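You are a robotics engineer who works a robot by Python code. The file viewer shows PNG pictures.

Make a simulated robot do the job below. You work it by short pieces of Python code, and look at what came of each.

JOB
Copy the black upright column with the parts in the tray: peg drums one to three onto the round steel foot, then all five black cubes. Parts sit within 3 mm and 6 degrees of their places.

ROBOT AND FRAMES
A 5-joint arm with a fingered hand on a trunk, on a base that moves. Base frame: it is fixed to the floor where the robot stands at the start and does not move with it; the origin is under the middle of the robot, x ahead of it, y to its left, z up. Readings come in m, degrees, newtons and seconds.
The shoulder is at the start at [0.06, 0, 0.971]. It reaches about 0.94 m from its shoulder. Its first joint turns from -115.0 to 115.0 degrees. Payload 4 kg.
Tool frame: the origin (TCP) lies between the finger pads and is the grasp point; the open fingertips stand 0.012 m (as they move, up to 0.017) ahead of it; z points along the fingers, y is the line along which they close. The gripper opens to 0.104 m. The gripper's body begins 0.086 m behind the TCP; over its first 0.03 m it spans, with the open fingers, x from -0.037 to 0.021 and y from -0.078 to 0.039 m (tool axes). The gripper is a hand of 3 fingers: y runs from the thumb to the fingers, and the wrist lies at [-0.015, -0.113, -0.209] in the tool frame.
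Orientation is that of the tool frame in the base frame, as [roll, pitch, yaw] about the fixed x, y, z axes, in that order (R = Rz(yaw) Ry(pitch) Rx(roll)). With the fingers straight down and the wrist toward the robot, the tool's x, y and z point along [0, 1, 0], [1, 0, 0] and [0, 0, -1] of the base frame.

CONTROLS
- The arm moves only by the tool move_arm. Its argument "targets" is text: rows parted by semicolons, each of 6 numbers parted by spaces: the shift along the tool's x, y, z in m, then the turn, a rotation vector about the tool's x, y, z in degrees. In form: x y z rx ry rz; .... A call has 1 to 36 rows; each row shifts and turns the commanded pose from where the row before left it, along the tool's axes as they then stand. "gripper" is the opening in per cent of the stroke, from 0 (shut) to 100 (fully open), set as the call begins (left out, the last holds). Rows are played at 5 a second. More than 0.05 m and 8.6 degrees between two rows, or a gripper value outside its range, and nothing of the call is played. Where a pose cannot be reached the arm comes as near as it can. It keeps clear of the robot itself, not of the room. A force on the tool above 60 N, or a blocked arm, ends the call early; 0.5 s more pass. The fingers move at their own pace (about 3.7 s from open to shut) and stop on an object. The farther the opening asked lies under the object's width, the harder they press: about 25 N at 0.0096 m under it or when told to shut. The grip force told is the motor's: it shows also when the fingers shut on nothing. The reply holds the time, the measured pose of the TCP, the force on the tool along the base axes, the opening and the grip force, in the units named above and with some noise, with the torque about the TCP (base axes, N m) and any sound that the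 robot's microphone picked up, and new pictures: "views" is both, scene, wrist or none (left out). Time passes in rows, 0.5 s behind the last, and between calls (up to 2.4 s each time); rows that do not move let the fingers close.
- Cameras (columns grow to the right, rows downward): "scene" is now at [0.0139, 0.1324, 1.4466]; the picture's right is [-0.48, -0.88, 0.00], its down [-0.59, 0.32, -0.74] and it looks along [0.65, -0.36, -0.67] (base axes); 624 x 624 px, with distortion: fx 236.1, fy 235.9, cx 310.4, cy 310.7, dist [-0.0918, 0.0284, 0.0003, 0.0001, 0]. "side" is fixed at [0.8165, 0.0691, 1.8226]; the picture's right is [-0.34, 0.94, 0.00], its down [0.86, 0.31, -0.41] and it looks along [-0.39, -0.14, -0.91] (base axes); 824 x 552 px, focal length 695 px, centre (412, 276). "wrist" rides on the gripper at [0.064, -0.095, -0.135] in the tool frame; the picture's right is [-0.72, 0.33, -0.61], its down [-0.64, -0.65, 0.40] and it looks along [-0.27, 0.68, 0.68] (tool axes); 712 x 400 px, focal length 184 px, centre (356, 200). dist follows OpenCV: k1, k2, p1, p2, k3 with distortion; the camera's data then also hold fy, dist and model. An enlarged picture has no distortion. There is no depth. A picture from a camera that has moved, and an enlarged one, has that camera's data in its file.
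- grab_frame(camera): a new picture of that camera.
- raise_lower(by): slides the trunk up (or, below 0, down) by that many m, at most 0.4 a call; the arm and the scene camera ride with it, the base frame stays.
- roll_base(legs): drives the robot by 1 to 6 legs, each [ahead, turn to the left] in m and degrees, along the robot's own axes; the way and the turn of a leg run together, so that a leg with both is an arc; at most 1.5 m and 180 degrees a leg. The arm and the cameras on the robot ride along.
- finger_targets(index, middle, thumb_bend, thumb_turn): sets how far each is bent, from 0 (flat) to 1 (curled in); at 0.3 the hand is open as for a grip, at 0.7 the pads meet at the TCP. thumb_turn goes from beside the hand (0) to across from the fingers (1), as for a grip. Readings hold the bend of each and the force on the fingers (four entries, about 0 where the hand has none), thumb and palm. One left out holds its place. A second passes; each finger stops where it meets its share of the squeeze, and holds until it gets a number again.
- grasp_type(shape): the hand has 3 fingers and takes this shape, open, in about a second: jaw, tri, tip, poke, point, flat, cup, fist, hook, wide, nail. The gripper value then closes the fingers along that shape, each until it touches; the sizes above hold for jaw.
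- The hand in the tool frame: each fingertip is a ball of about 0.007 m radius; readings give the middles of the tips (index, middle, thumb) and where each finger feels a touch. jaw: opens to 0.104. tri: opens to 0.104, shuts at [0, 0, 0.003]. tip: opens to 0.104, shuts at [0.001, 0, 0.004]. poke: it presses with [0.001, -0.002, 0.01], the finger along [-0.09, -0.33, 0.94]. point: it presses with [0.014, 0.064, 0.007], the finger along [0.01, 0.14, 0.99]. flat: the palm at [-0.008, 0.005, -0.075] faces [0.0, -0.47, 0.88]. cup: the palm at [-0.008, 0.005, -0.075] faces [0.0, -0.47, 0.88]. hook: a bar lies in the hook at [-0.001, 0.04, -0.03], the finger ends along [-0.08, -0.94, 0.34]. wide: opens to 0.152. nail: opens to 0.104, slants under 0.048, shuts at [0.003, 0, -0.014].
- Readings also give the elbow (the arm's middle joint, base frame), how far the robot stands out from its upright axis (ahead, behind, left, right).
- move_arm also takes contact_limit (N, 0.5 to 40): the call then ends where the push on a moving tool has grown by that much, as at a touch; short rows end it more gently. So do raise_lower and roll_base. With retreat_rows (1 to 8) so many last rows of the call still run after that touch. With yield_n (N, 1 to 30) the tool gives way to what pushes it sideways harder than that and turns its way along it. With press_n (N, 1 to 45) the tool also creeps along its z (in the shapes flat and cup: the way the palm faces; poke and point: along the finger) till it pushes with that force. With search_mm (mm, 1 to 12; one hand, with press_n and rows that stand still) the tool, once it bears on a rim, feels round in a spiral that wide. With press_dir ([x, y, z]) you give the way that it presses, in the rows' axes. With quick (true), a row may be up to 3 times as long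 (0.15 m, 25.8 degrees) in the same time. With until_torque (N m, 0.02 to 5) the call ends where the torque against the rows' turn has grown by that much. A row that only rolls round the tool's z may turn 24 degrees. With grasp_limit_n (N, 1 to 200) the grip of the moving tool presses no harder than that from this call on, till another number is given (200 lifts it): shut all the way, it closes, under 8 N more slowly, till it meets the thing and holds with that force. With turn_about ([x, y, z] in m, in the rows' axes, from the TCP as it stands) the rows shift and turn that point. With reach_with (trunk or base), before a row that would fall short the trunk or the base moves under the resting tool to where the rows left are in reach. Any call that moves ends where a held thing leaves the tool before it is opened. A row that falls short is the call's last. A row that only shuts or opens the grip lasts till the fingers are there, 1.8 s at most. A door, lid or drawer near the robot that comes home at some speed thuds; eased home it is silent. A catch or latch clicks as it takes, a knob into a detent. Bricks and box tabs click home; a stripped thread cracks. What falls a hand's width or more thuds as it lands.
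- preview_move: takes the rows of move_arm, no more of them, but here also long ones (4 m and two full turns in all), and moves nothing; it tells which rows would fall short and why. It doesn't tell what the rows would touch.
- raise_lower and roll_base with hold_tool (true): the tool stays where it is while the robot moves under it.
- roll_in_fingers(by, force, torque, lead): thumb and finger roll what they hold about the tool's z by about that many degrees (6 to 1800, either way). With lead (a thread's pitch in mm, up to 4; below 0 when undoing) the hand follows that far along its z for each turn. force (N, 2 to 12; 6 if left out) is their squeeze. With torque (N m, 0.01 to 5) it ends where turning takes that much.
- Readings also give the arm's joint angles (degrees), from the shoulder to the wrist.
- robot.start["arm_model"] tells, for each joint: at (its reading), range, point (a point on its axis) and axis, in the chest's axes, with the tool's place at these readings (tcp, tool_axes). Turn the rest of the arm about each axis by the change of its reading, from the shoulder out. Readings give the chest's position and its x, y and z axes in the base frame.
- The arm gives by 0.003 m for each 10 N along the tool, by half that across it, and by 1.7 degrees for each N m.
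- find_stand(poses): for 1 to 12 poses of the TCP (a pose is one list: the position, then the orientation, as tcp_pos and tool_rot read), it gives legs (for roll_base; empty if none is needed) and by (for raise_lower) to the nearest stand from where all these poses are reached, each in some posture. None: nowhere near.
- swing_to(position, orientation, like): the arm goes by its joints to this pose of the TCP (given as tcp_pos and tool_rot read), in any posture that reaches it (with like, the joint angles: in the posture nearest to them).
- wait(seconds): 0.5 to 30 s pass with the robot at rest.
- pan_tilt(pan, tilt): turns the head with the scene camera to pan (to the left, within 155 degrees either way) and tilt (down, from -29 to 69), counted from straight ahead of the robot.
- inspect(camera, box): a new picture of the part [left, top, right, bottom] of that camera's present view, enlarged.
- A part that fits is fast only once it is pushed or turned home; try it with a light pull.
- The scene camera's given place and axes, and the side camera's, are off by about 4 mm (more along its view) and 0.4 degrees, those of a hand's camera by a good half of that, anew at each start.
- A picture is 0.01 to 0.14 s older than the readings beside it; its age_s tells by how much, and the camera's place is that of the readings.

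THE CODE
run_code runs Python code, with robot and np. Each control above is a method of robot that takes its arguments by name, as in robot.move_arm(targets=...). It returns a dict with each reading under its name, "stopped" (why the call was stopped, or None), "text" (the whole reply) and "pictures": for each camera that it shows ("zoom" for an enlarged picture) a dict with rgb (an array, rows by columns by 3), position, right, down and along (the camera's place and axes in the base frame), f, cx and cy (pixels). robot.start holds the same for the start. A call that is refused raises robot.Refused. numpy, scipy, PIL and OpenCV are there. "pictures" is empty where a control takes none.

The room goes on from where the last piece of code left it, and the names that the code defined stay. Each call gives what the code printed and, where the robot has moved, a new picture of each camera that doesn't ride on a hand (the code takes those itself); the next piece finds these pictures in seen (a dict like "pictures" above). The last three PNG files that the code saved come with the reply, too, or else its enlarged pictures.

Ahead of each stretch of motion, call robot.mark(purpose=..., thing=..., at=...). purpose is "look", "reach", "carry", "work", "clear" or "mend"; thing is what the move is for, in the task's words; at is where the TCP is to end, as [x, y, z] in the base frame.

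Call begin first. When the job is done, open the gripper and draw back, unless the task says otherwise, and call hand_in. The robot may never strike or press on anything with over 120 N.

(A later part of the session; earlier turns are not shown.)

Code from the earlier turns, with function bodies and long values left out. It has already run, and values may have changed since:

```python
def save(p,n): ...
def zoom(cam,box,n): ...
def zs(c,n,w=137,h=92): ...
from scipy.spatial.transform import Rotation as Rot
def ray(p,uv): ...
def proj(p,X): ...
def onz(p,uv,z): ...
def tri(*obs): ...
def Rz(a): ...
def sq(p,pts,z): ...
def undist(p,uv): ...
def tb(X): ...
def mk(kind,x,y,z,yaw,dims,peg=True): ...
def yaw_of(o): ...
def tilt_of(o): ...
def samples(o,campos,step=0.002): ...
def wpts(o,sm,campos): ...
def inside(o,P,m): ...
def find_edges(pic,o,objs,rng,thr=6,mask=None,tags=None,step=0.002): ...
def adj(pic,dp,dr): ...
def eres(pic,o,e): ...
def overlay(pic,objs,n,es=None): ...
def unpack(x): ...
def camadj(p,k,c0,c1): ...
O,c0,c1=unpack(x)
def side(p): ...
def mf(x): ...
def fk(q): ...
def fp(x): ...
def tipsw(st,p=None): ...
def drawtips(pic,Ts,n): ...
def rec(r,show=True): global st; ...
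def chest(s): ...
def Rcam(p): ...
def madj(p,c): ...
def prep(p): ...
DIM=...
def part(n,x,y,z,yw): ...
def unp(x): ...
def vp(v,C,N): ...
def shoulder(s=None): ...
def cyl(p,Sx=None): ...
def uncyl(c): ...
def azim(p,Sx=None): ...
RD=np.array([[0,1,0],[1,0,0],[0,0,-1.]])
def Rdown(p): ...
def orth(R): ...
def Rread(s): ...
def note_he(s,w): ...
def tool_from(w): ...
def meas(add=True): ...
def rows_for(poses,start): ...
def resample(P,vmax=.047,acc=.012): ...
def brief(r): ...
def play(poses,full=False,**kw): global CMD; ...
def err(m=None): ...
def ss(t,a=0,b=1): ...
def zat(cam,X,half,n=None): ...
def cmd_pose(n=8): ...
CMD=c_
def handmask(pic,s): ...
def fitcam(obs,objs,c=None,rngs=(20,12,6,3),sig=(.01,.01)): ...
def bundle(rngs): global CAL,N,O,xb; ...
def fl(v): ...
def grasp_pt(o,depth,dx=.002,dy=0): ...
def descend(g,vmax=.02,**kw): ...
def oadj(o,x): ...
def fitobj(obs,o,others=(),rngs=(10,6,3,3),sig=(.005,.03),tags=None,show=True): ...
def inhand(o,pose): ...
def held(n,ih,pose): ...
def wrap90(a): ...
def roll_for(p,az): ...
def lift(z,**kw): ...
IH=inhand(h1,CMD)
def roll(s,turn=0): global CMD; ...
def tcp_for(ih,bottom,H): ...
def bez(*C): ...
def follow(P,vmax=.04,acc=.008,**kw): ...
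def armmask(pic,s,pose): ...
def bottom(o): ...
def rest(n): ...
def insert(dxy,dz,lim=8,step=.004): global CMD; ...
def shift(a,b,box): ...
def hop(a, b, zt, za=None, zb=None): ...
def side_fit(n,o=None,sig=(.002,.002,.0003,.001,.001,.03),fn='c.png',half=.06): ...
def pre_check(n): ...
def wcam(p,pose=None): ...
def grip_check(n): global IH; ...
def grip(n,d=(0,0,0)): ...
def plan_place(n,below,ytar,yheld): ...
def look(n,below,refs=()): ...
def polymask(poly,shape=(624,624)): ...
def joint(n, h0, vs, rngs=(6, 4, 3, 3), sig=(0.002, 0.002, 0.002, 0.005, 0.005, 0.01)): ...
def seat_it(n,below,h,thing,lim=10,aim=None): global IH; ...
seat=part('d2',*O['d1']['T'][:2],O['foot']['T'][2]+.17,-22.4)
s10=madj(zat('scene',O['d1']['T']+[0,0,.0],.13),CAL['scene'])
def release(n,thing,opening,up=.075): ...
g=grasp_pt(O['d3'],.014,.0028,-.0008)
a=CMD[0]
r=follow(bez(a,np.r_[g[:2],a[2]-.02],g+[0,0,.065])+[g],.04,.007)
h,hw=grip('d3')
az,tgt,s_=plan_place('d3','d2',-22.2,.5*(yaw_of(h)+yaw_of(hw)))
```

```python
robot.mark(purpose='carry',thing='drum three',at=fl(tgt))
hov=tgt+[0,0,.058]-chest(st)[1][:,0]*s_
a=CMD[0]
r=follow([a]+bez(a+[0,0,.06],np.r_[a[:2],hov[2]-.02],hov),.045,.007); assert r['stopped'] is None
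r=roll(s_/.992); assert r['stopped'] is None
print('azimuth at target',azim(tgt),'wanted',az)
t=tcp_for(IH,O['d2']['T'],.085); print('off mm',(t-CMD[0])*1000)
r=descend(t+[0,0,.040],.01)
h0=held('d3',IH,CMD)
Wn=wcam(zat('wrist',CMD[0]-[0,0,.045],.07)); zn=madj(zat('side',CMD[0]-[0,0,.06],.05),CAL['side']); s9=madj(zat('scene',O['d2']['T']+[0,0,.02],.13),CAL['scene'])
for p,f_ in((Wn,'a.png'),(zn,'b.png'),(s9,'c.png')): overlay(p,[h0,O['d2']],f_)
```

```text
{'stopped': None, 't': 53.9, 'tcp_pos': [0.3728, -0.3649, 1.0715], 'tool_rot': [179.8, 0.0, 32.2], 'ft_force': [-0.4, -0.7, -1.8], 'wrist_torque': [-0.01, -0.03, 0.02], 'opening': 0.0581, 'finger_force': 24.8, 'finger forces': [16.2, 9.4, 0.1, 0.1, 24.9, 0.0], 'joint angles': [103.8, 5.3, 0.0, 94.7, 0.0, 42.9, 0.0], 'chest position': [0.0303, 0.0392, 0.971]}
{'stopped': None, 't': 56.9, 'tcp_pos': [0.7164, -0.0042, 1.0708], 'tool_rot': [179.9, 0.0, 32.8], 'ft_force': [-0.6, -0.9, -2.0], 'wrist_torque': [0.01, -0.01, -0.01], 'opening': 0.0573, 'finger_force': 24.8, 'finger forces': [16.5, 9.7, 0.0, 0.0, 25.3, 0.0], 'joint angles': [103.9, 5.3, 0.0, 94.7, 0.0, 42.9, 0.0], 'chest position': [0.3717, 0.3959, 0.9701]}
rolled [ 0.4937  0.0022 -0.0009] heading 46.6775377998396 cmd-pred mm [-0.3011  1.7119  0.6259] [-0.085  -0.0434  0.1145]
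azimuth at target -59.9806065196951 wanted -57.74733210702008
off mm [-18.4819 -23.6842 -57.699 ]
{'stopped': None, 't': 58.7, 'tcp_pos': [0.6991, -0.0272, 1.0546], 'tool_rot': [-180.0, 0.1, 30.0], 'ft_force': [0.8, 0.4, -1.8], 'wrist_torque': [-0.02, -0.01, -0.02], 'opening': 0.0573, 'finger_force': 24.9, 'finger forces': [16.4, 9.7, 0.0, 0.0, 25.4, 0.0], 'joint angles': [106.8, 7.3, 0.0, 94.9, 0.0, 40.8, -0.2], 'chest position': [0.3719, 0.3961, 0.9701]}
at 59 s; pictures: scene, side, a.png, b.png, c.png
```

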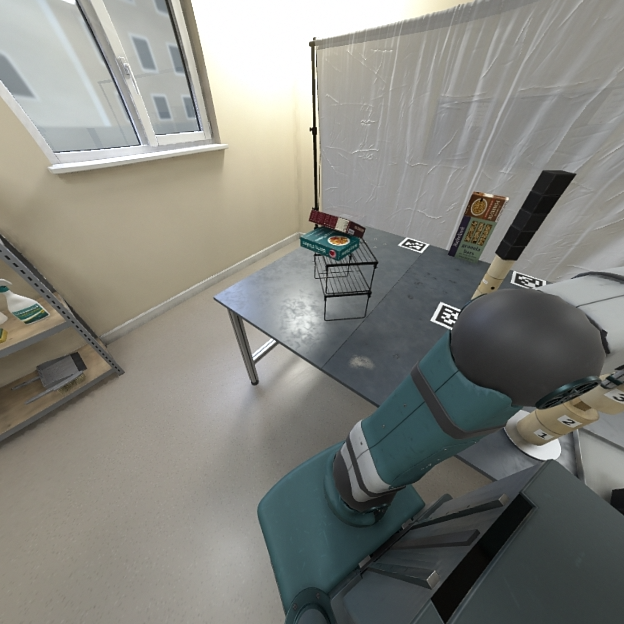

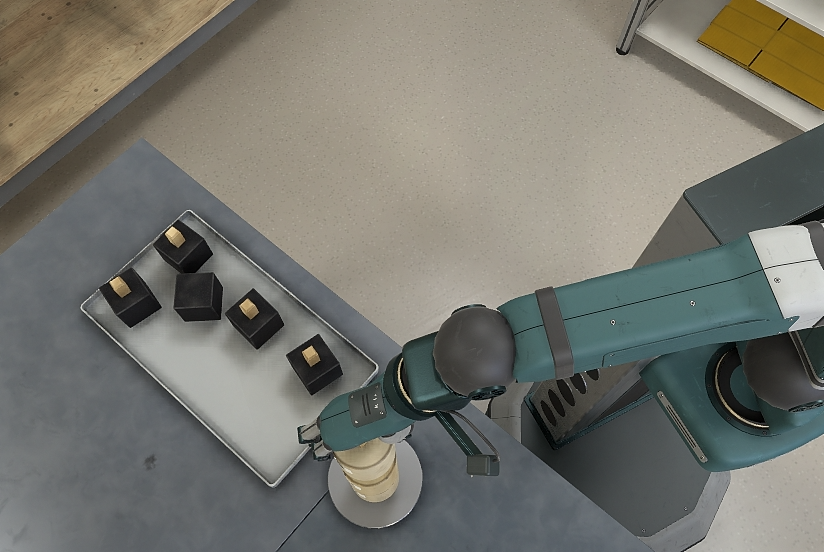

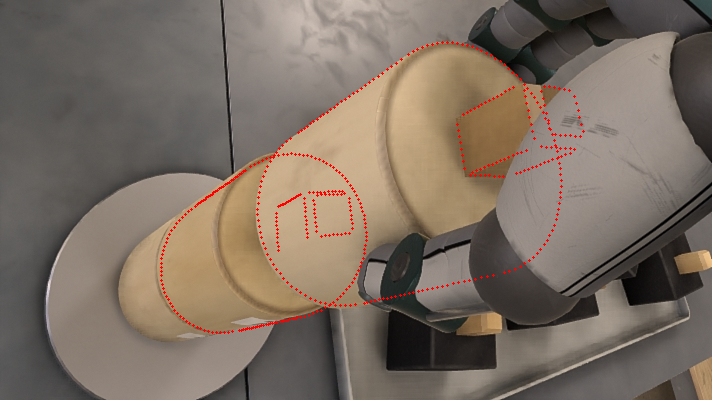

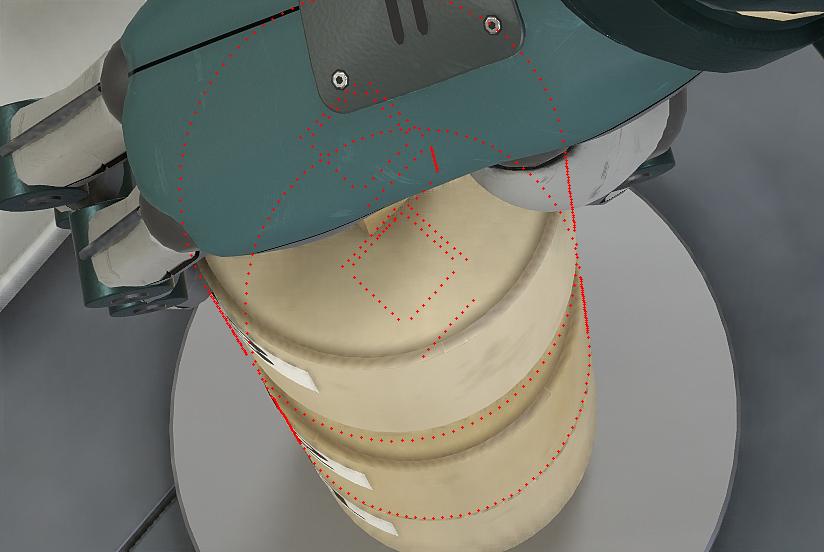

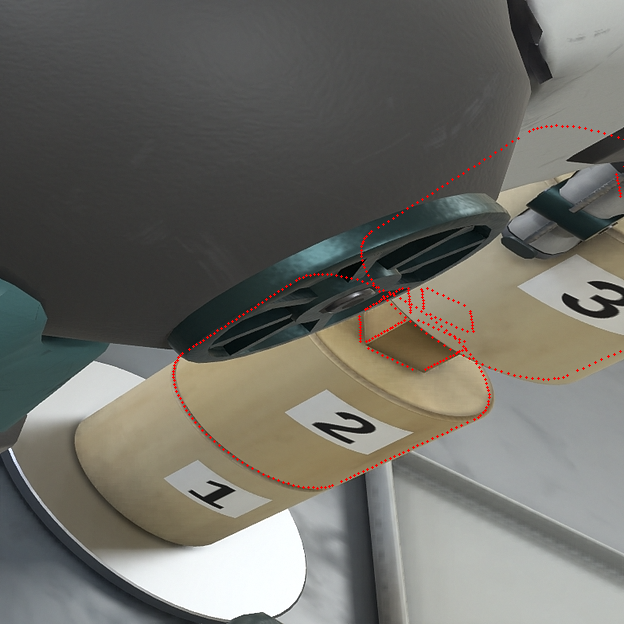

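```python
def trim(az,thing,t):
    global CMD
    s=roll_for(t,az); p0,R0_=chest(st); keep=CMD[0].copy()
    robot.mark(purpose='carry',thing=thing,at=fl(t))
    r=rec(robot.roll_base(legs=[[float(s),0]],hold_tool=True),False); brief(r); print(r['text'].split('\n')[-1])
    CMD=cmd_pose(); print('asked',s,'rolled',R0_.T@(chest(st)[0]-p0),'cmd moved mm',(CMD[0]-keep)*1000,'azimuth',azim(t),'wanted',az); return r
r=trim(az,'drum three',t)
print(np.degrees(Rot.from_matrix(Rdown(CMD[0]).T@CMD[1]).as_rotvec()))
```

```text
{'stopped': None, 't': 59.5, 'tcp_pos': [0.6984, -0.0294, 1.0548], 'tool_rot': [179.9, -0.5, 30.1], 'ft_force': [-0.4, 0.3, -1.5], 'wrist_torque': [-0.01, 0.0, 0.0], 'opening': 0.0573, 'finger_force': 25.2, 'finger forces': [16.4, 9.8, 0.0, 0.0, 25.4, 0.0], 'joint angles': [105.8, 6.7, 0.0, 95.8, 0.0, 40.4, 0.9], 'chest position': [0.3644, 0.3875, 0.9701]}
cut short: leg 1
asked -0.022238463430508545 rolled [-0.0114 -0.0004  0.    ] cmd moved mm [-1.7519 -1.8172  0.7574] azimuth -58.86375283411406 wanted -57.74733210702008
[-0.1151  0.5366  0.7083]
at 60 s; pictures: scene, side
```

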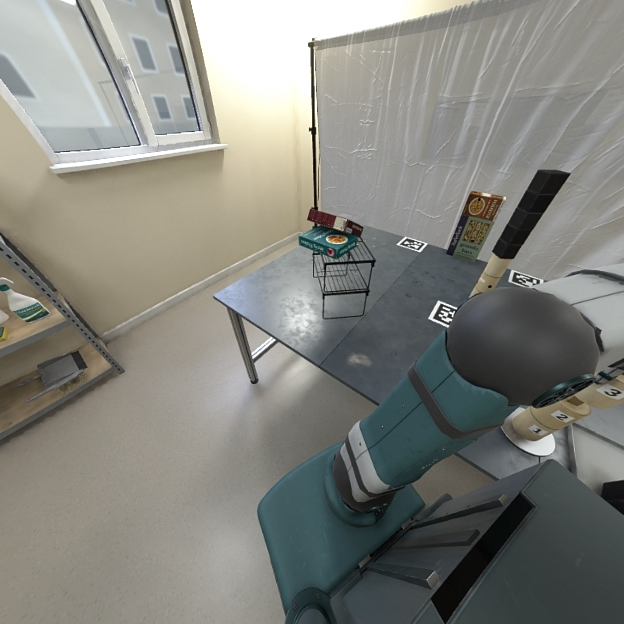

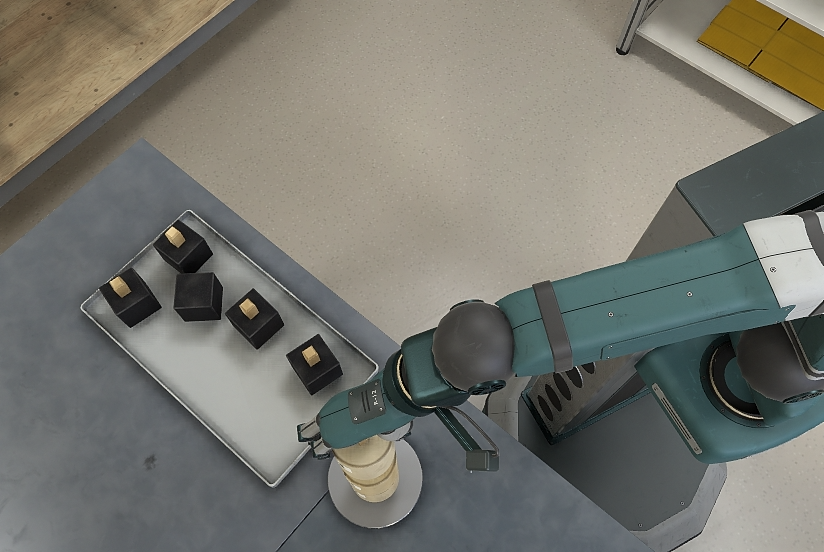

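```python
def views(n,below,refs=(),scene_poly=None):
    Wn=wcam(zat('wrist',CMD[0]-[0,0,.045 if n[0]=='d' else .035],.07)); zn=madj(zat('side',CMD[0]-[0,0,.04],.055),CAL['side'])
    vs=[(Wn,handmask(Wn,st),[below]+list(refs),(.0015,.003),5),(zn,armmask(zn,st,CMD),[],(1e-5,1e-5),4)]
    if scene_poly is not None: vs.append((madj(zat('scene',O[below]['T']+[0,0,.02],.13),CAL['scene']),polymask(scene_poly),[below],(.0015,.002),6))
    return vs
SP=[(60,430),(180,375),(300,352),(420,290),(510,265),(560,265),(624,230),(624,624),(60,624)]
h=joint('d3',oadj(held('d3',IH,CMD),np.array([-.001,-.0005,0,0,0,0])),views('d3','d2',['d1','cA'],SP),rngs=(8,5,3,3)); print((bottom(h)-O['d2']['T'])*1000)
```

```text
view 0 [ 0.001  -0.      0.0013 -0.0046 -0.0019  0.0028] [(88, 0.26), (107, 0.38), (79, 0.25), (129, 0.24)]
 view 1 [ 0. -0.  0.  0.  0. -0.] [(55, 0.14)]
 view 2 [-0.0002  0.0002  0.0007 -0.0001 -0.0007  0.    ] [(42, 0.24), (113, 0.14)]
held [ 0.6958 -0.0326  1.0675] yaw -24.3 tilt [-0.6072 -0.3596]
[-2.1532 -1.553  39.7032]
at 60 s; pictures: a.png, b.png, c.png
```

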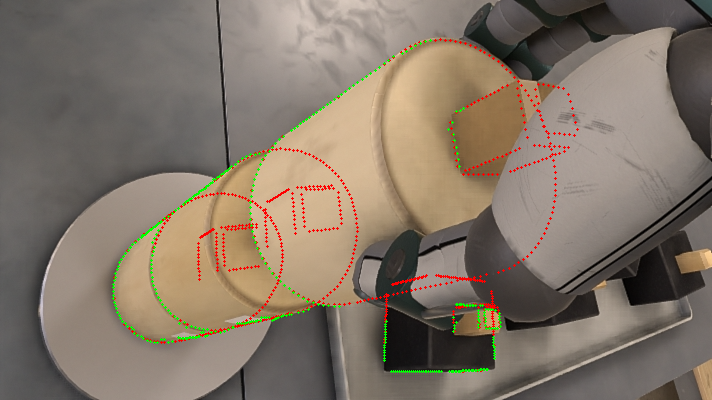

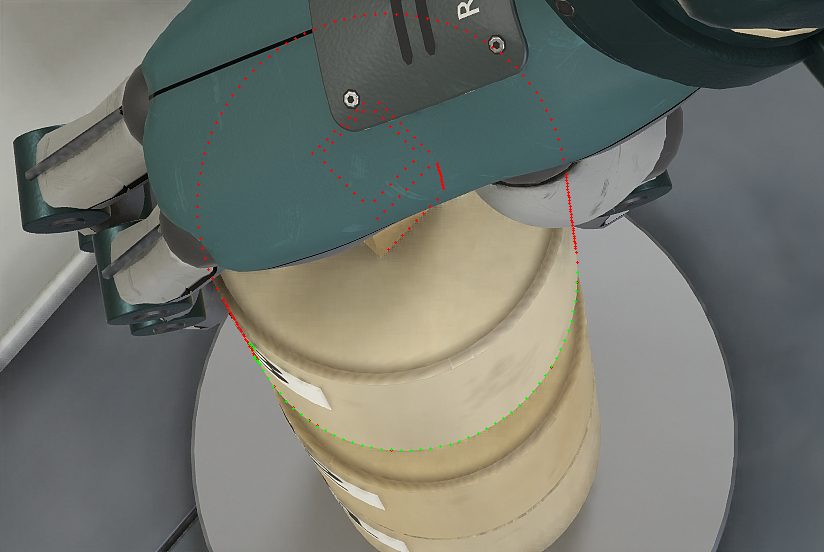

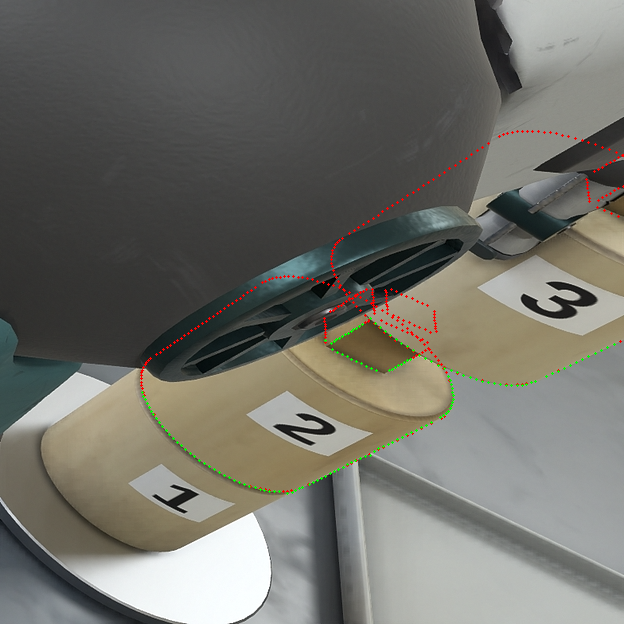

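```python
IH=inhand(h,CMD); t=tcp_for(IH,O['d2']['T'],.085); p=t+[0,0,.0355]
robot.mark(purpose='carry',thing='drum three',at=fl(t))
r=play([(p,Rdown(p))])
h=joint('d3',held('d3',IH,CMD),views('d3','d2',['d1','cA'],SP),rngs=(6,4,3)); dd=bottom(h)-O['d2']['T']; print(dd*1000)
if np.hypot(*dd[:2])<.0015:
    r=seat_it('d3','d2',h,'drum three')
    zat('scene',O['d2']['T'],.13,'b.png'); zat('wrist',CMD[0]-[0,0,.045],.07,'c.png')
```

```text
{'stopped': None, 't': 60.1, 'tcp_pos': [0.7017, -0.0273, 1.051], 'tool_rot': [-179.9, -0.1, 31.2], 'ft_force': [0.0, 0.7, -1.4], 'wrist_torque': [-0.04, 0.03, 0.03], 'opening': 0.0573, 'finger_force': 24.9, 'finger forces': [16.4, 9.7, 0.0, 0.1, 25.4, 0.0], 'joint angles': [105.4, 7.1, 0.0, 96.0, 0.0, 40.0, 0.1], 'chest position': [0.3636, 0.3876, 0.9706]}
 view 0 [ 0.0006 -0.001   0.0018 -0.0048 -0.0023  0.004 ] [(88, 0.21), (101, 0.32), (81, 0.23), (142, 0.28)]
 view 1 [ 0. -0.  0.  0.  0. -0.] [(57, 0.15)]
 view 2 [-0.0002  0.0001  0.0008 -0.0003 -0.0007 -0.0002] [(44, 0.3), (109, 0.16)]
held [ 0.6999 -0.031   1.0632] yaw -23.25 tilt [-0.0763 -0.271 ]
[ 1.1819 -0.0895 35.389 ]
shift mm [ -1.1798   0.0889 -35.389 ]
t: 62.8
tcp_pos: [0.6996, -0.0276, 1.0141]
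tool_rot: [179.8, -0.1, 31.2]
ft_force: [1.2, 0.4, 7.7]
wrist_torque: [0.04, 0.0, 0.05]
opening: 0.0569
finger_force: 25.2
shape: jaw
bend: [0.45, 0.45, 0.53, 1.0]
finger forces: [17.2, 10.0, 0.1, 0.0, 25.6, 0.0]
fingertips: [[0.0047, 0.0393, 0.0039], [-0.0116, 0.0403, 0.0041], [0.0006, -0.0379, 0.0034]]
touch: [[0.0031, 0.0347, 0.0042], [-0.0097, 0.0357, 0.0043], [-0.0001, -0.0337, 0.0033]]
joint angles: [105.5, 7.8, 0.0, 101.0, 0.0, 34.0, 0.1]
elbow: [0.4478, 0.3603, 1.3026]
joints allow a turn about the tool's z of: [0.0, 0.0]
trunk travel left (down, up): [-0.484, 0.506]
robot x, y, heading: [0.3641, 0.3893, 46.6]
stands out: [0.286, 0.286, 0.326, 0.596]
chest position: [0.3632, 0.3881, 0.9708]
chest axes: [[0.6863, 0.7273, -0.0002], [-0.7273, 0.6863, -0.0004], [-0.0002, 0.0004, 1.0]]
head pan, tilt: [-28.9, 42.3]
cmd now [ 0.6995 -0.0267  1.0099] went down 0.0404655377334211 of 0.04038896356745802
left to go mm -5.076574165963077
at 63 s; pictures: scene, side, a.png, b.png, c.png
```

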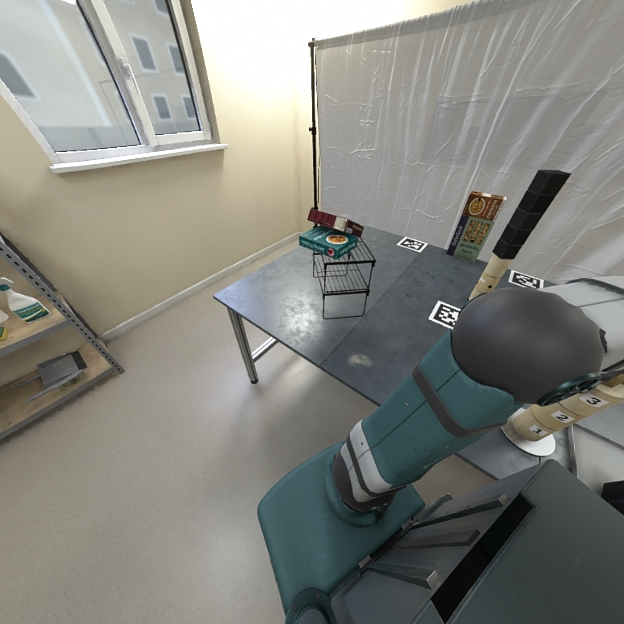

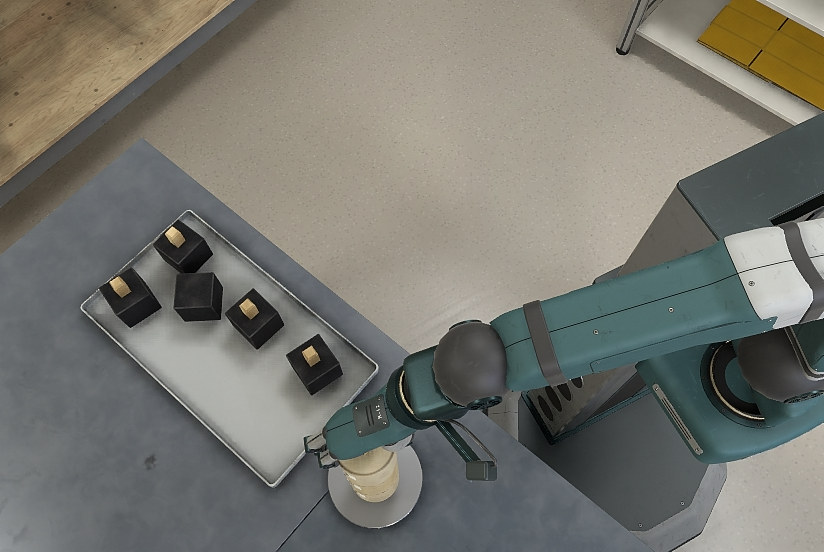

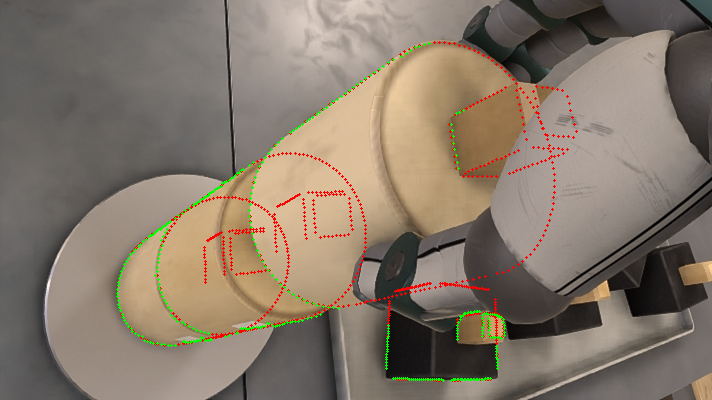

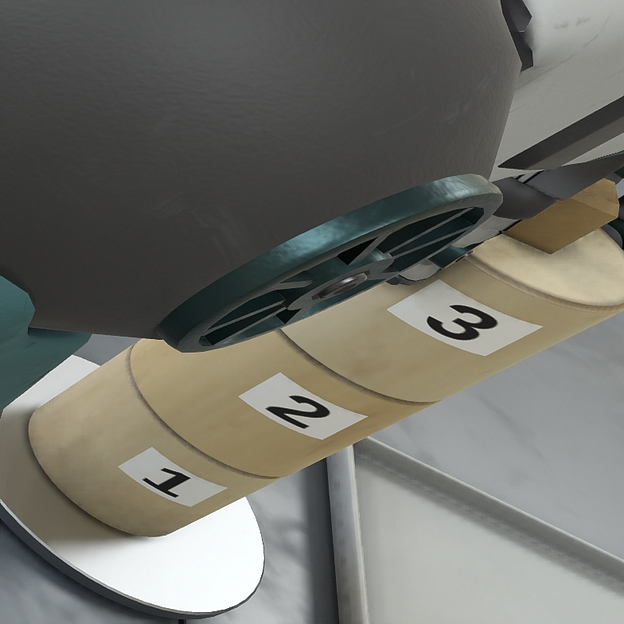

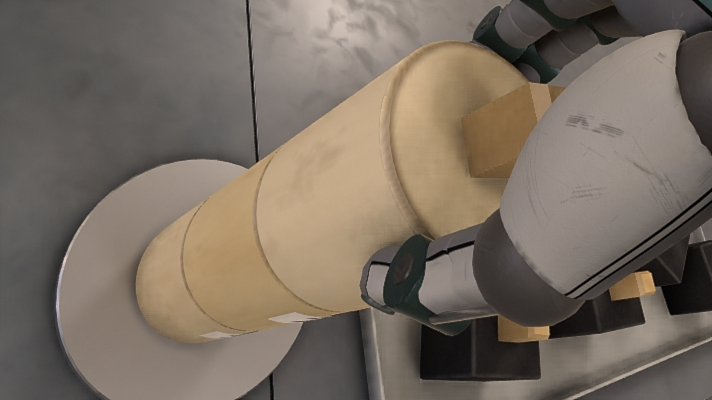

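```python
def release(n,thing,opening,up=.075):
    ease=max(0,(st['ft_force'][2]-.5)*.0006) if st['ft_force'][2]>3 else 0
    p=CMD[0]+[0,0,ease]
    robot.mark(purpose='clear',thing=thing,at=fl(p+[0,0,up]))
    r=play([(p,CMD[1])]*(3 if ease else 1),gripper=opening)
    assert r['stopped'] is None and r['finger_force']<2 and r['opening']>2*DIM[n][0]+.006
    r=lift(CMD[0][2]+up); assert r['stopped'] is None
O['d3']=part('d3',*O['d2']['T'][:2],O['foot']['T'][2]+.255,-23.2)
release('d3','drum three',88)
def go_pick(n,thing,top,turn=0):
    global g
    az=yaw_of(O[n]); g=O[n]['T']-[0,0,.014]+Rz(az)@RD@[.001,-.0012,0]
    robot.mark(purpose='reach',thing=thing,at=fl(g))
    s=roll_for(g,az); print('roll',s); r=roll(s); assert r['stopped'] is None
    print('azimuth',azim(g),'wanted',az,'r',cyl(g)[1])
    O[top]=side_fit(top); print('top - foot mm',(O[top]['T']-O['foot']['T'])*1000)
    assert abs(azim(g)-az)<2.5
    g=grasp_pt(O[n],.014,.001,-.0012); a=CMD[0]
    r=follow(bez(a,np.r_[g[:2],(a[2]+g[2]+.065)/2+.02],g+[0,0,.065])+[g],.042,.007,gripper=78)
    pre_check(n)
go_pick('cA','first black cube','d3')
```

```text
{'stopped': None, 't': 63.9, 'tcp_pos': [0.6999, -0.0257, 1.014], 'tool_rot': [180.0, -0.1, 31.2], 'ft_force': [0.2, 0.8, -0.9], 'wrist_torque': [0.05, -0.02, -0.02], 'opening': 0.0947, 'finger_force': 0.1, 'finger forces': [0.1, 0.1, 0.1, 0.0, 0.0, 0.1], 'joint angles': [105.4, 7.7, 0.0, 101.1, 0.0, 34.3, 0.1], 'chest position': [0.3634, 0.3877, 0.9706]}
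{'stopped': None, 't': 65.7, 'tcp_pos': [0.7013, -0.0269, 1.0896], 'tool_rot': [180.0, -0.1, 31.2], 'ft_force': [0.2, 1.1, 0.3], 'wrist_torque': [-0.01, 0.0, 0.04], 'opening': 0.0912, 'finger_force': 0.0, 'finger forces': [0.1, 0.0, 0.1, 0.0, 0.0, 0.1], 'joint angles': [105.4, 6.4, 0.0, 90.6, 0.0, 46.0, 0.1], 'chest position': [0.3634, 0.3877, 0.9706]}
roll -0.4207929475548523
{'stopped': None, 't': 68.1, 'tcp_pos': [0.4254, -0.3239, 1.0877], 'tool_rot': [-179.9, -0.2, 32.0], 'ft_force': [-0.2, -0.5, -0.2], 'wrist_torque': [-0.01, -0.01, 0.02], 'opening': 0.0912, 'finger_force': 0.0, 'finger forces': [0.0, 0.0, 0.0, 0.0, 0.1, 0.0], 'joint angles': [105.3, 6.4, 0.0, 90.6, 0.0, 46.0, 0.2], 'chest position': [0.0816, 0.0857, 0.9726]}
rolled [-0.413  -0.0023  0.002 ] heading 47.439576272526935 cmd-pred mm [ 2.5077  0.3484 -3.2042] [0.0348 0.059  0.0178]
azimuth -35.39093170010836 wanted -34.61113139522031 r 0.5452735339592446
fit [ 0.6983 -0.03    1.0283] yaw -23.1 tilt [-0.057  -0.0269] n [226] res [0.25]
top - foot mm [ -0.4851   0.0924 255.515 ]
{'stopped': None, 't': 71.9, 'tcp_pos': [0.5765, -0.1748, 0.8116], 'tool_rot': [-180.0, 0.0, 54.5], 'ft_force': [-0.1, 0.6, -0.1], 'wrist_torque': [-0.03, 0.03, 0.02], 'opening': 0.0838, 'finger_force': 0.0, 'finger forces': [0.1, 0.0, 0.0, 0.0, 0.0, 0.0], 'joint angles': [83.0, 24.1, 0.0, 115.1, 0.0, 3.9, -0.1], 'chest position': [0.0827, 0.0873, 0.9712]}
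fit [ 0.5747 -0.173   0.8237] yaw -34.4 tilt [-0.0184 -0.0097] n [97] res [0.08]
seen-map (tool axes) mm [ 1.1285 -1.9194  1.3579] in tool [  0.1263  -0.7212 -12.6421]
at 72 s; pictures: scene, side, c.png, a.png, b.png
```

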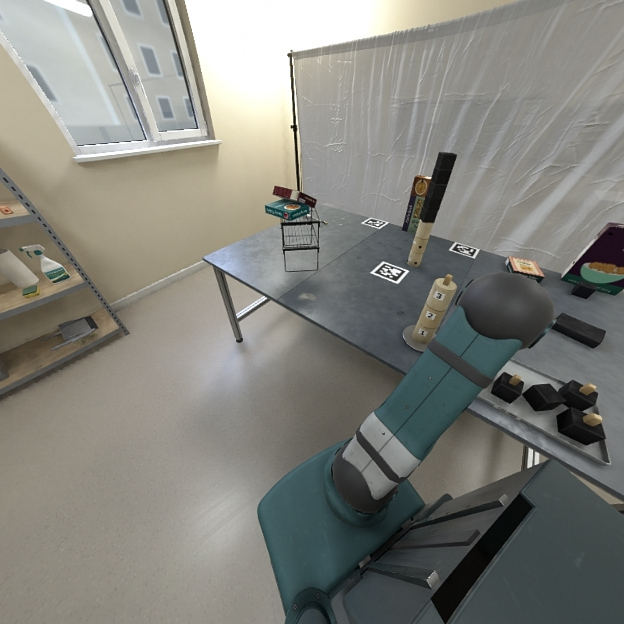

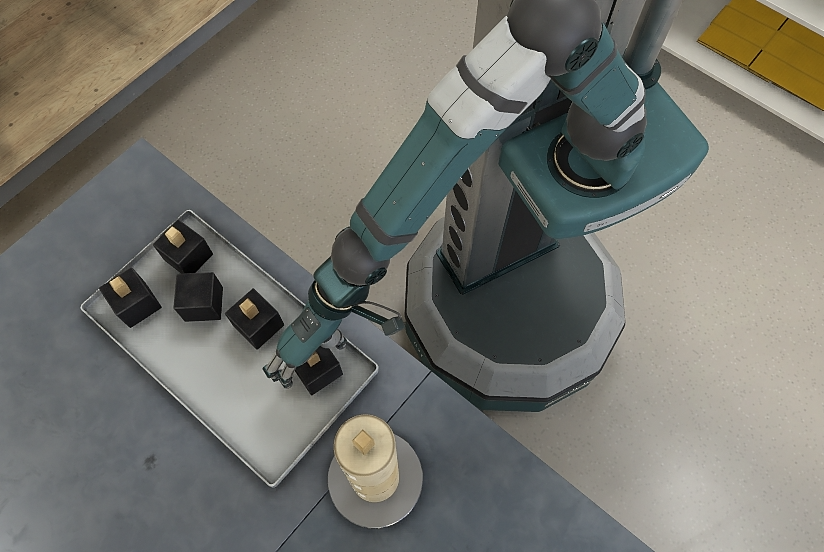

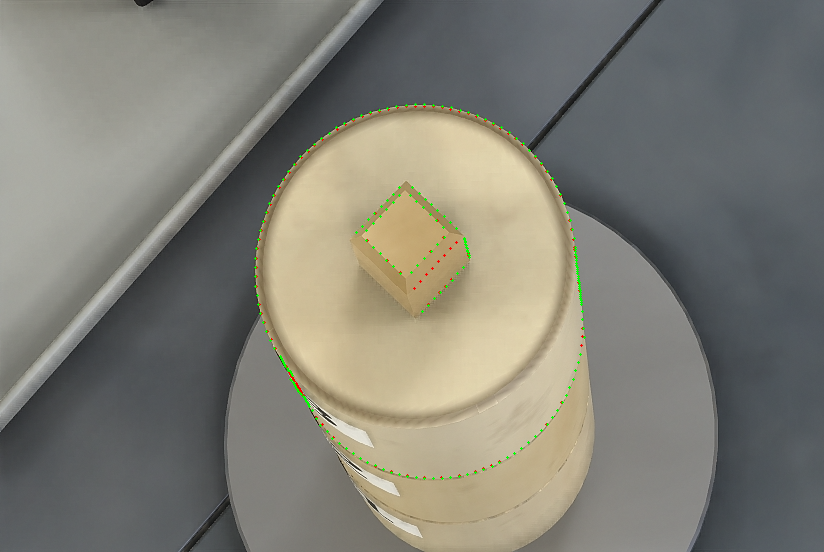

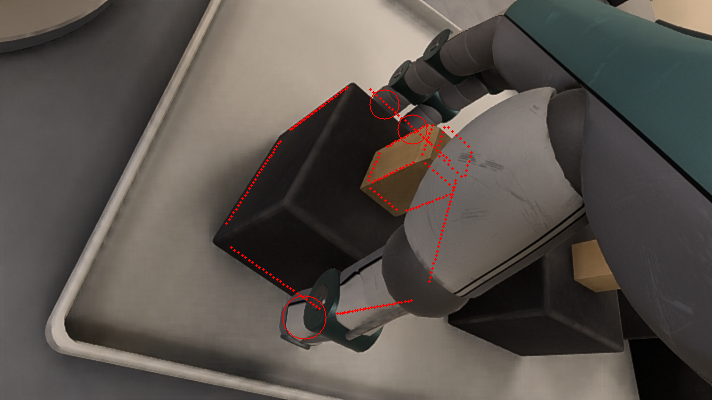

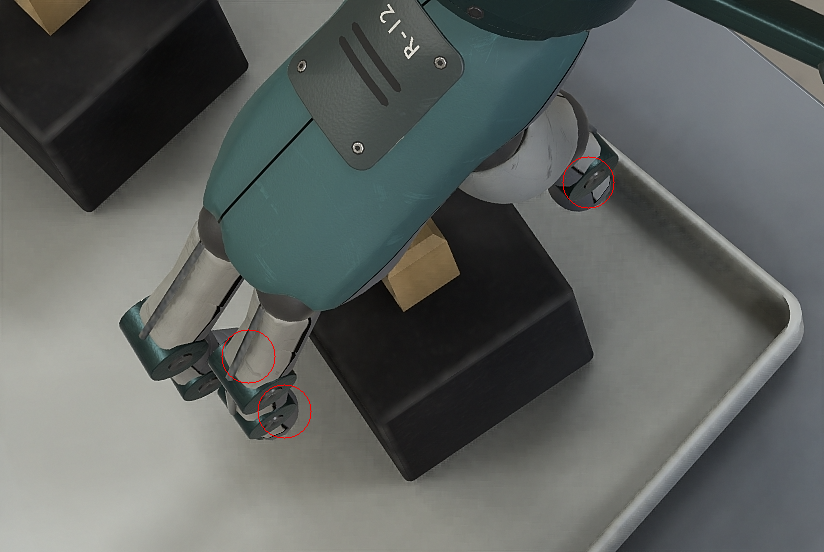

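```python
robot.mark(purpose='reach',thing='first black cube',at=fl(g))
h,hw=grip('cA')
az,tgt,s_=plan_place('cA','d3',-22.7,.5*(yaw_of(h)+yaw_of(hw)))
```

```text
{'stopped': None, 't': 74.0, 'tcp_pos': [0.5765, -0.1748, 0.8115], 'tool_rot': [-180.0, 0.0, 54.5], 'ft_force': [0.5, -0.2, -0.2], 'wrist_torque': [0.03, 0.02, 0.0], 'opening': 0.0505, 'finger_force': 25.1, 'finger forces': [15.9, 9.3, 0.0, 0.1, 25.1, 0.1], 'joint angles': [83.0, 24.1, 0.0, 115.1, 0.0, 3.9, -0.1], 'chest position': [0.0828, 0.0873, 0.9712]}
[[0.0051, 0.0303, 0.0046], [-0.0103, 0.0308, 0.0041], [-0.0006, -0.0383, 0.0031]] [[0.0051, 0.0254, 0.004], [-0.0106, 0.0255, 0.0043], [0.0001, -0.0339, 0.003]]
map [ 0.5756 -0.1751  0.825 ] -34.61 azimuth -35.599019735436606
fit [ 0.5717 -0.1711  0.8246] yaw -34.82 tilt [0.1666 0.528 ] n [120] res [0.11]
fit [ 0.5744 -0.1745  0.825 ] yaw -34.8 tilt [0.4731 0.4887] n [54] res [0.17]
in hand [-0.0013 -0.0002 -0.014 ] [-0.     -0.0043 -0.0136]
azimuth -23.48754983354455 target [ 0.6994 -0.0283  1.0743] roll 0.07199553694951849
at 74 s; pictures: scene, side, a.png, b.png
```

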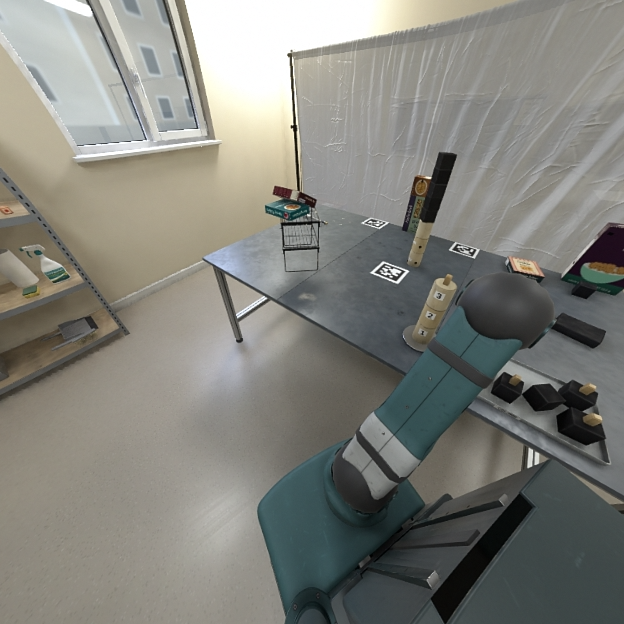

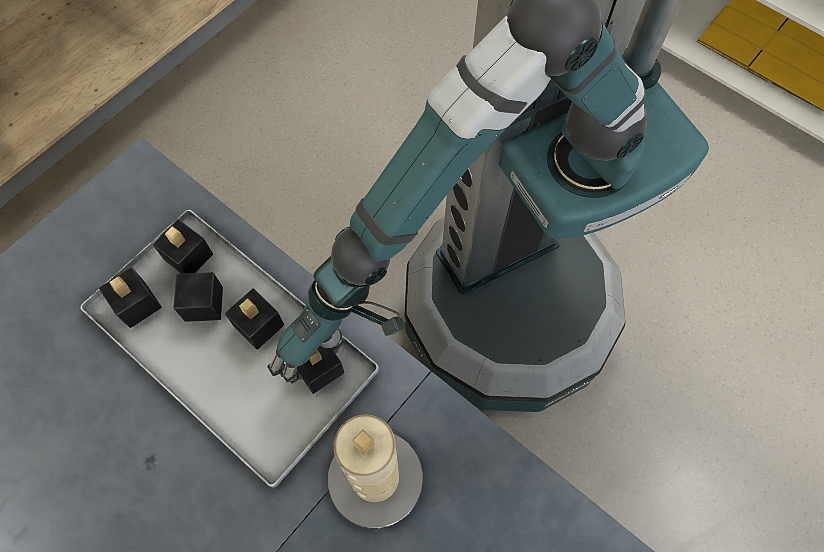

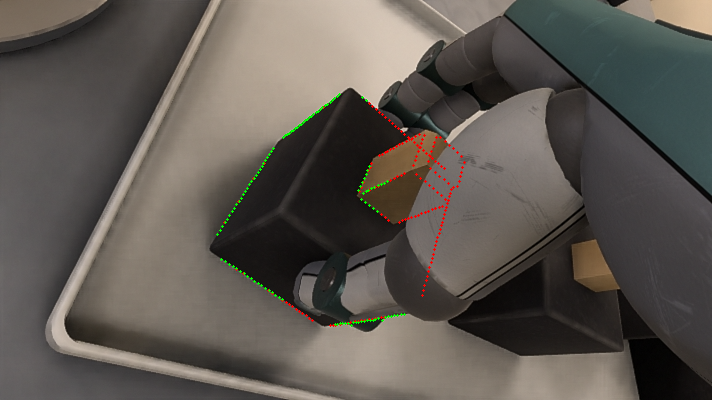

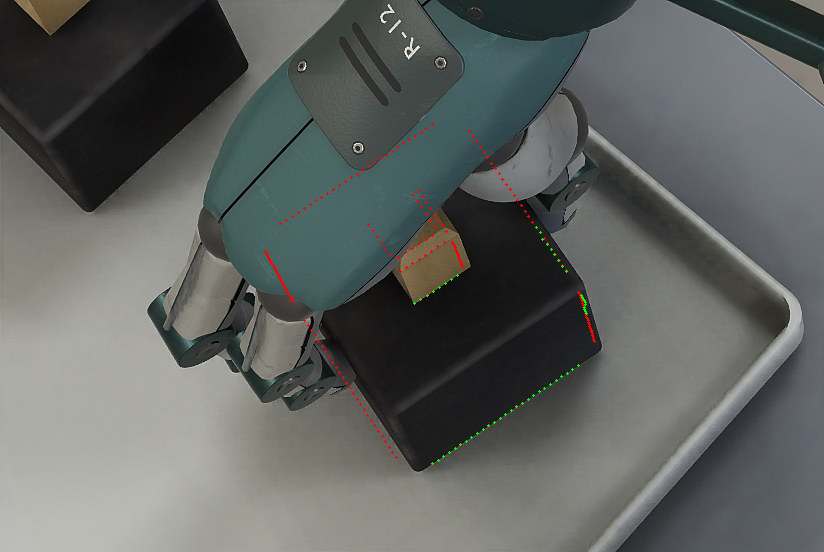

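```python
def grip_check(n):
    global IH
    print(st['fingertips'],st.get('touch')); ft=np.array(st['fingertips']); yc=(ft[:2,1].mean()+ft[2,1])/2
    Wn=zat('wrist',O[n]['T']-[0,0,.015],.075); zn=zat('side',O[n]['T'],.07)
    obs=[(wcam(Wn),handmask(Wn,st)),(madj(zn,CAL['side']),armmask(zn,st,CMD))]
    print('map',O[n]['T'],round(yaw_of(O[n]),2),'azimuth',azim(CMD[0]))
    o0=oadj(O[n],np.r_[CMD[1]@[0,yc,0],0,0,0])
    hw,e1=fitobj(obs[:1],o0,rest(n),sig=(.002,.002,.002,.005,.005,.02))
    h,e2=fitobj(obs[1:],o0,rest(n),sig=(.002,.002,.0002,.003,.003,.02))
    overlay(obs[0][0],[hw],'a.png',e1); overlay(obs[1][0],[h],'b.png',e2)
    IH=inhand(h,CMD); print('in hand',IH[0],inhand(hw,CMD)[0]); return h,hw
h,hw=grip_check('cA')
az,tgt,s_=plan_place('cA','d3',-22.7,.5*(yaw_of(h)+yaw_of(hw)))
def carry(n,below,thing,az,tgt,s):
    robot.mark(purpose='carry',thing=thing,at=fl(tgt))
    hov=tgt+[0,0,.055]-chest(st)[1][:,0]*s; a=CMD[0]
    P=[a]+bez(a+[0,0,.06],np.r_[a[:2],hov[2]-.01],np.r_[a[:2]*.8+hov[:2]*.2,hov[2]+.005],hov)
    # the cube and the hand camera stay off the column while they are below its peg
    ztop=O[below]['T'][2]+.032; cl=9
    for p in P:
        for off,zlow,rad in(((0,0,0),-.046,.045),((.064,-.095,0),.10,.04),((0,.05,0),-.015,.03),((0,-.05,0),-.015,.02)):
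            if p[2]+zlow<ztop+.012: cl=min(cl,np.linalg.norm((p+Rdown(p)@off-O[below]['T'])[:2])-rad-.043)
    print('clearance',cl); assert cl>.025
    poses=[(q,Rdown(q)) for q in resample(P,.045,.007)]
    pv=robot.preview_move(targets=rows_for(poses,CMD))['text']; assert pv.startswith('every row'),pv
    r=play(poses); assert r['stopped'] is None
    r=roll(s); assert r['stopped'] is None
    print('azimuth at target',azim(tgt),'wanted',az)
def approach(n,below,refs):
    t=tcp_for(IH,O[below]['T'],.06); print('off mm',(t-CMD[0])*1000)
    r=descend(t+[0,0,.039],.01); assert r['stopped'] is None
    h=joint(n,held(n,IH,CMD),views(n,below,refs),rngs=(10,6,4,3)); print('bottom-seat mm',(bottom(h)-O[below]['T'])*1000,'yaw below',yaw_of(O[below])); return h
carry('cA','d3','first black cube',az,tgt,s_)
assert abs(azim(tgt)-az)<1.2
h=approach('cA','d3',['d2','d1','cB'])
```

```text
[[0.0051, 0.0303, 0.0046], [-0.0103, 0.0308, 0.0041], [-0.0006, -0.0383, 0.0031]] [[0.0051, 0.0254, 0.004], [-0.0106, 0.0255, 0.0043], [0.0001, -0.0339, 0.003]]
map [ 0.5756 -0.1751  0.825 ] -34.61 azimuth -35.599019735436606
fit [ 0.5717 -0.171   0.8247] yaw -34.82 tilt [0.159  0.5532] n [120] res [0.11]
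fit [ 0.5724 -0.1736  0.825 ] yaw -34.96 tilt [-0.0021  0.2837] n [93] res [0.3]
in hand [-0.0017 -0.0022 -0.014 ] [ 0.     -0.0043 -0.0137]
azimuth -23.409757150368648 target [ 0.701  -0.029   1.0744] roll 0.07114203309759606
clearance 0.057796870637533054
{'stopped': None, 't': 77.5, 'tcp_pos': [0.6528, -0.0826, 1.1307], 'tool_rot': [-179.8, 0.1, 66.6], 'ft_force': [-0.3, -0.1, 0.0], 'wrist_torque': [0.0, -0.02, 0.04], 'opening': 0.0482, 'finger_force': 25.0, 'finger forces': [15.8, 9.2, 0.0, 0.0, 25.0, 0.0], 'joint angles': [70.9, 11.4, 0.0, 77.7, 0.0, 54.1, -0.1], 'chest position': [0.0828, 0.0873, 0.9712]}
{'stopped': None, 't': 78.7, 'tcp_pos': [0.699, -0.0329, 1.1291], 'tool_rot': [-179.9, 0.1, 66.5], 'ft_force': [-0.1, -0.2, -1.4], 'wrist_torque': [-0.01, 0.02, -0.01], 'opening': 0.0482, 'finger_force': 25.7, 'finger forces': [15.7, 9.2, 0.1, 0.1, 25.0, 0.0], 'joint angles': [70.9, 11.4, 0.0, 77.7, 0.0, 54.1, 0.0], 'chest position': [0.1309, 0.1381, 0.9719]}
rolled [ 0.07   -0.0011  0.0007] heading 47.34242800064461 cmd-pred mm [-1.7391 -1.0647 -0.8171] [ 0.2195  0.0002 -0.0058]
azimuth at target -23.257910464415694 wanted -23.409757150368648
off mm [  1.9707   3.4983 -54.7393]
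{'stopped': None, 't': 80.2, 'tcp_pos': [0.701, -0.0294, 1.1134], 'tool_rot': [-179.8, -0.2, 66.7], 'ft_force': [0.4, -0.1, -0.2], 'wrist_torque': [0.0, -0.02, 0.04], 'opening': 0.0481, 'finger_force': 24.5, 'finger forces': [15.3, 8.6, 0.0, 0.0, 23.9, 0.0], 'joint angles': [70.4, 11.2, 0.0, 80.6, 0.0, 51.4, 0.4], 'chest position': [0.1305, 0.1377, 0.9719]}
 view 0 [ 0.0002  0.      0.0017 -0.0039 -0.0062  0.0021] [(112, 0.63), (112, 0.18), (71, 0.78), (77, 0.46)]
 view 1 [ 0. -0.  0.  0.  0. -0.] [(67, 0.79)]
held [ 0.6965 -0.0277  1.1249] yaw -21.55 tilt [ 0.1145 -0.1639]
bottom-seat mm [-1.9177  2.3912 36.5928] yaw below -23.095677842715446
at 80 s; pictures: scene, side, a.png, b.png
```

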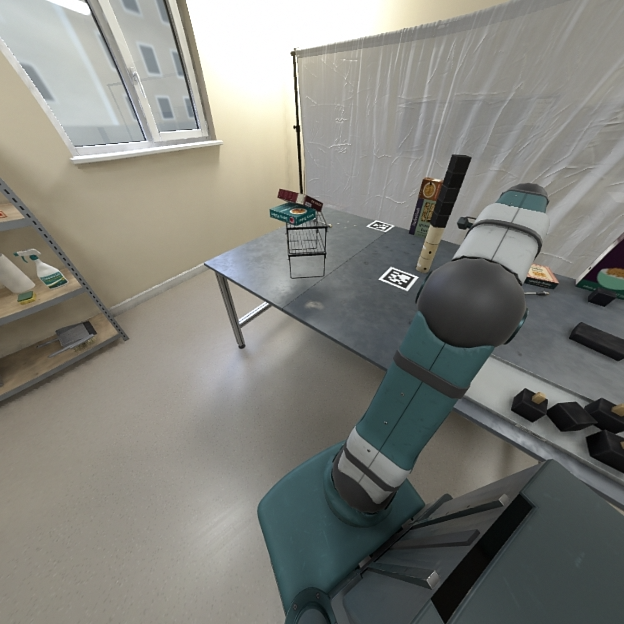

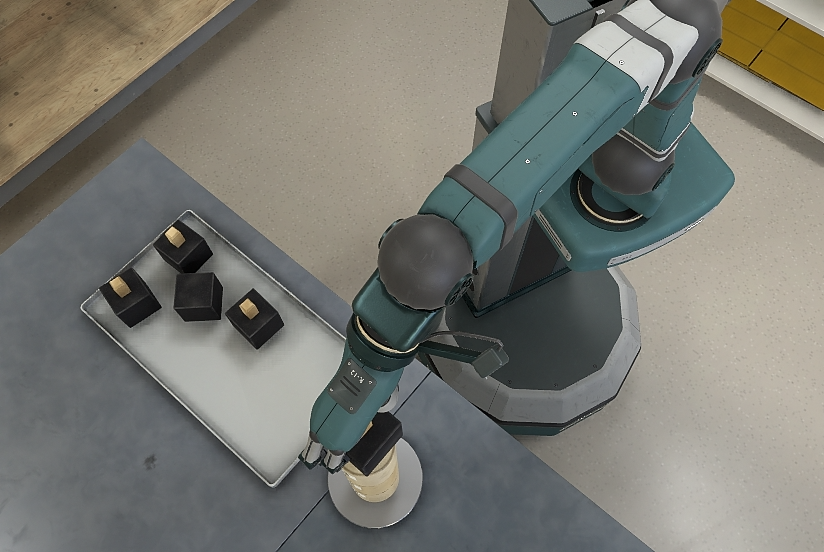

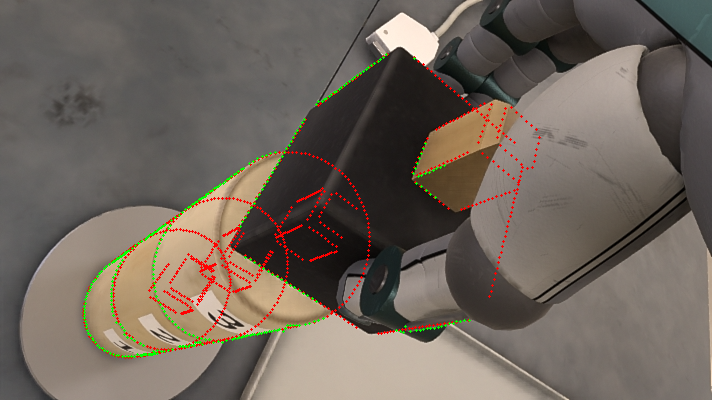

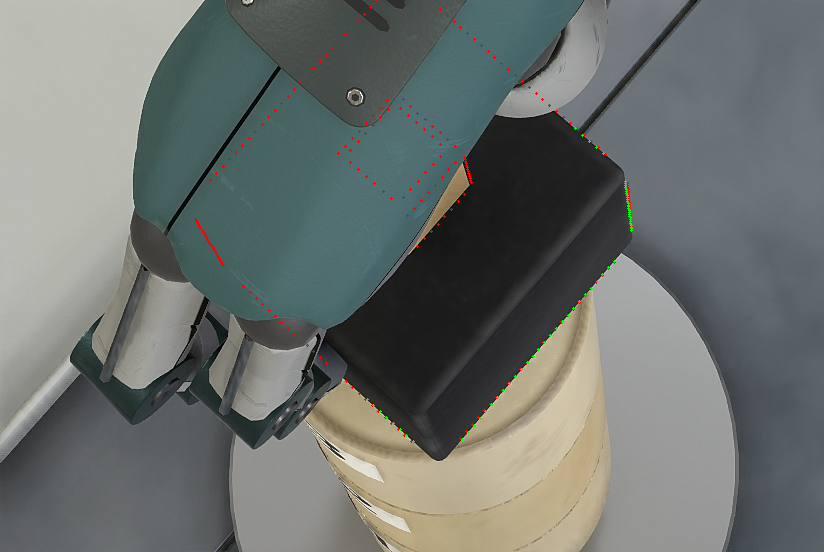

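```python
vs=views('cA','d3',['d2','foot'])
print('pred',held('cA',IH,CMD)['T'],yaw_of(held('cA',IH,CMD)))
for i in (0,1):
    q,es=fitobj([vs[i][:2]],h,[],rngs=(6,4,3,3,3),sig=(.003,.05) if i==0 else (.003,.003,.001,.05,.05,.05)); print((bottom(q)-O['d3']['T'])*1000)
h=joint('cA',h,vs,rngs=(5,4,3,3,3),sig=(.003,.003,.003,.03,.03,.03)); print('bottom-seat mm',(bottom(h)-O['d3']['T'])*1000)
```

```text
pred [ 0.6982 -0.0297  1.1273] -22.826507089857245
fit [ 0.6962 -0.0277  1.1268] yaw -20.62 tilt [-0.1186 -0.3337] n [110] res [0.07]
[-1.9869  2.5562 38.5079]
fit [ 0.6967 -0.0282  1.1248] yaw -20.9 tilt [ 0.3132 -0.7898] n [66] res [0.03]
[-1.9112  2.565  36.499 ]
 view 0 [-0.0001  0.0003  0.001  -0.0023 -0.0042  0.0022] [(104, 0.24), (111, 0.29), (69, 1.19), (105, 0.39)]
 view 1 [ 0. -0.  0.  0.  0. -0.] [(66, 0.08)]
held [ 0.6965 -0.0283  1.1244] yaw -20.78 tilt [ 0.1229 -0.8744]
bottom-seat mm [-1.9416  2.5377 36.0894]
at 80 s; pictures: a.png, b.png
```

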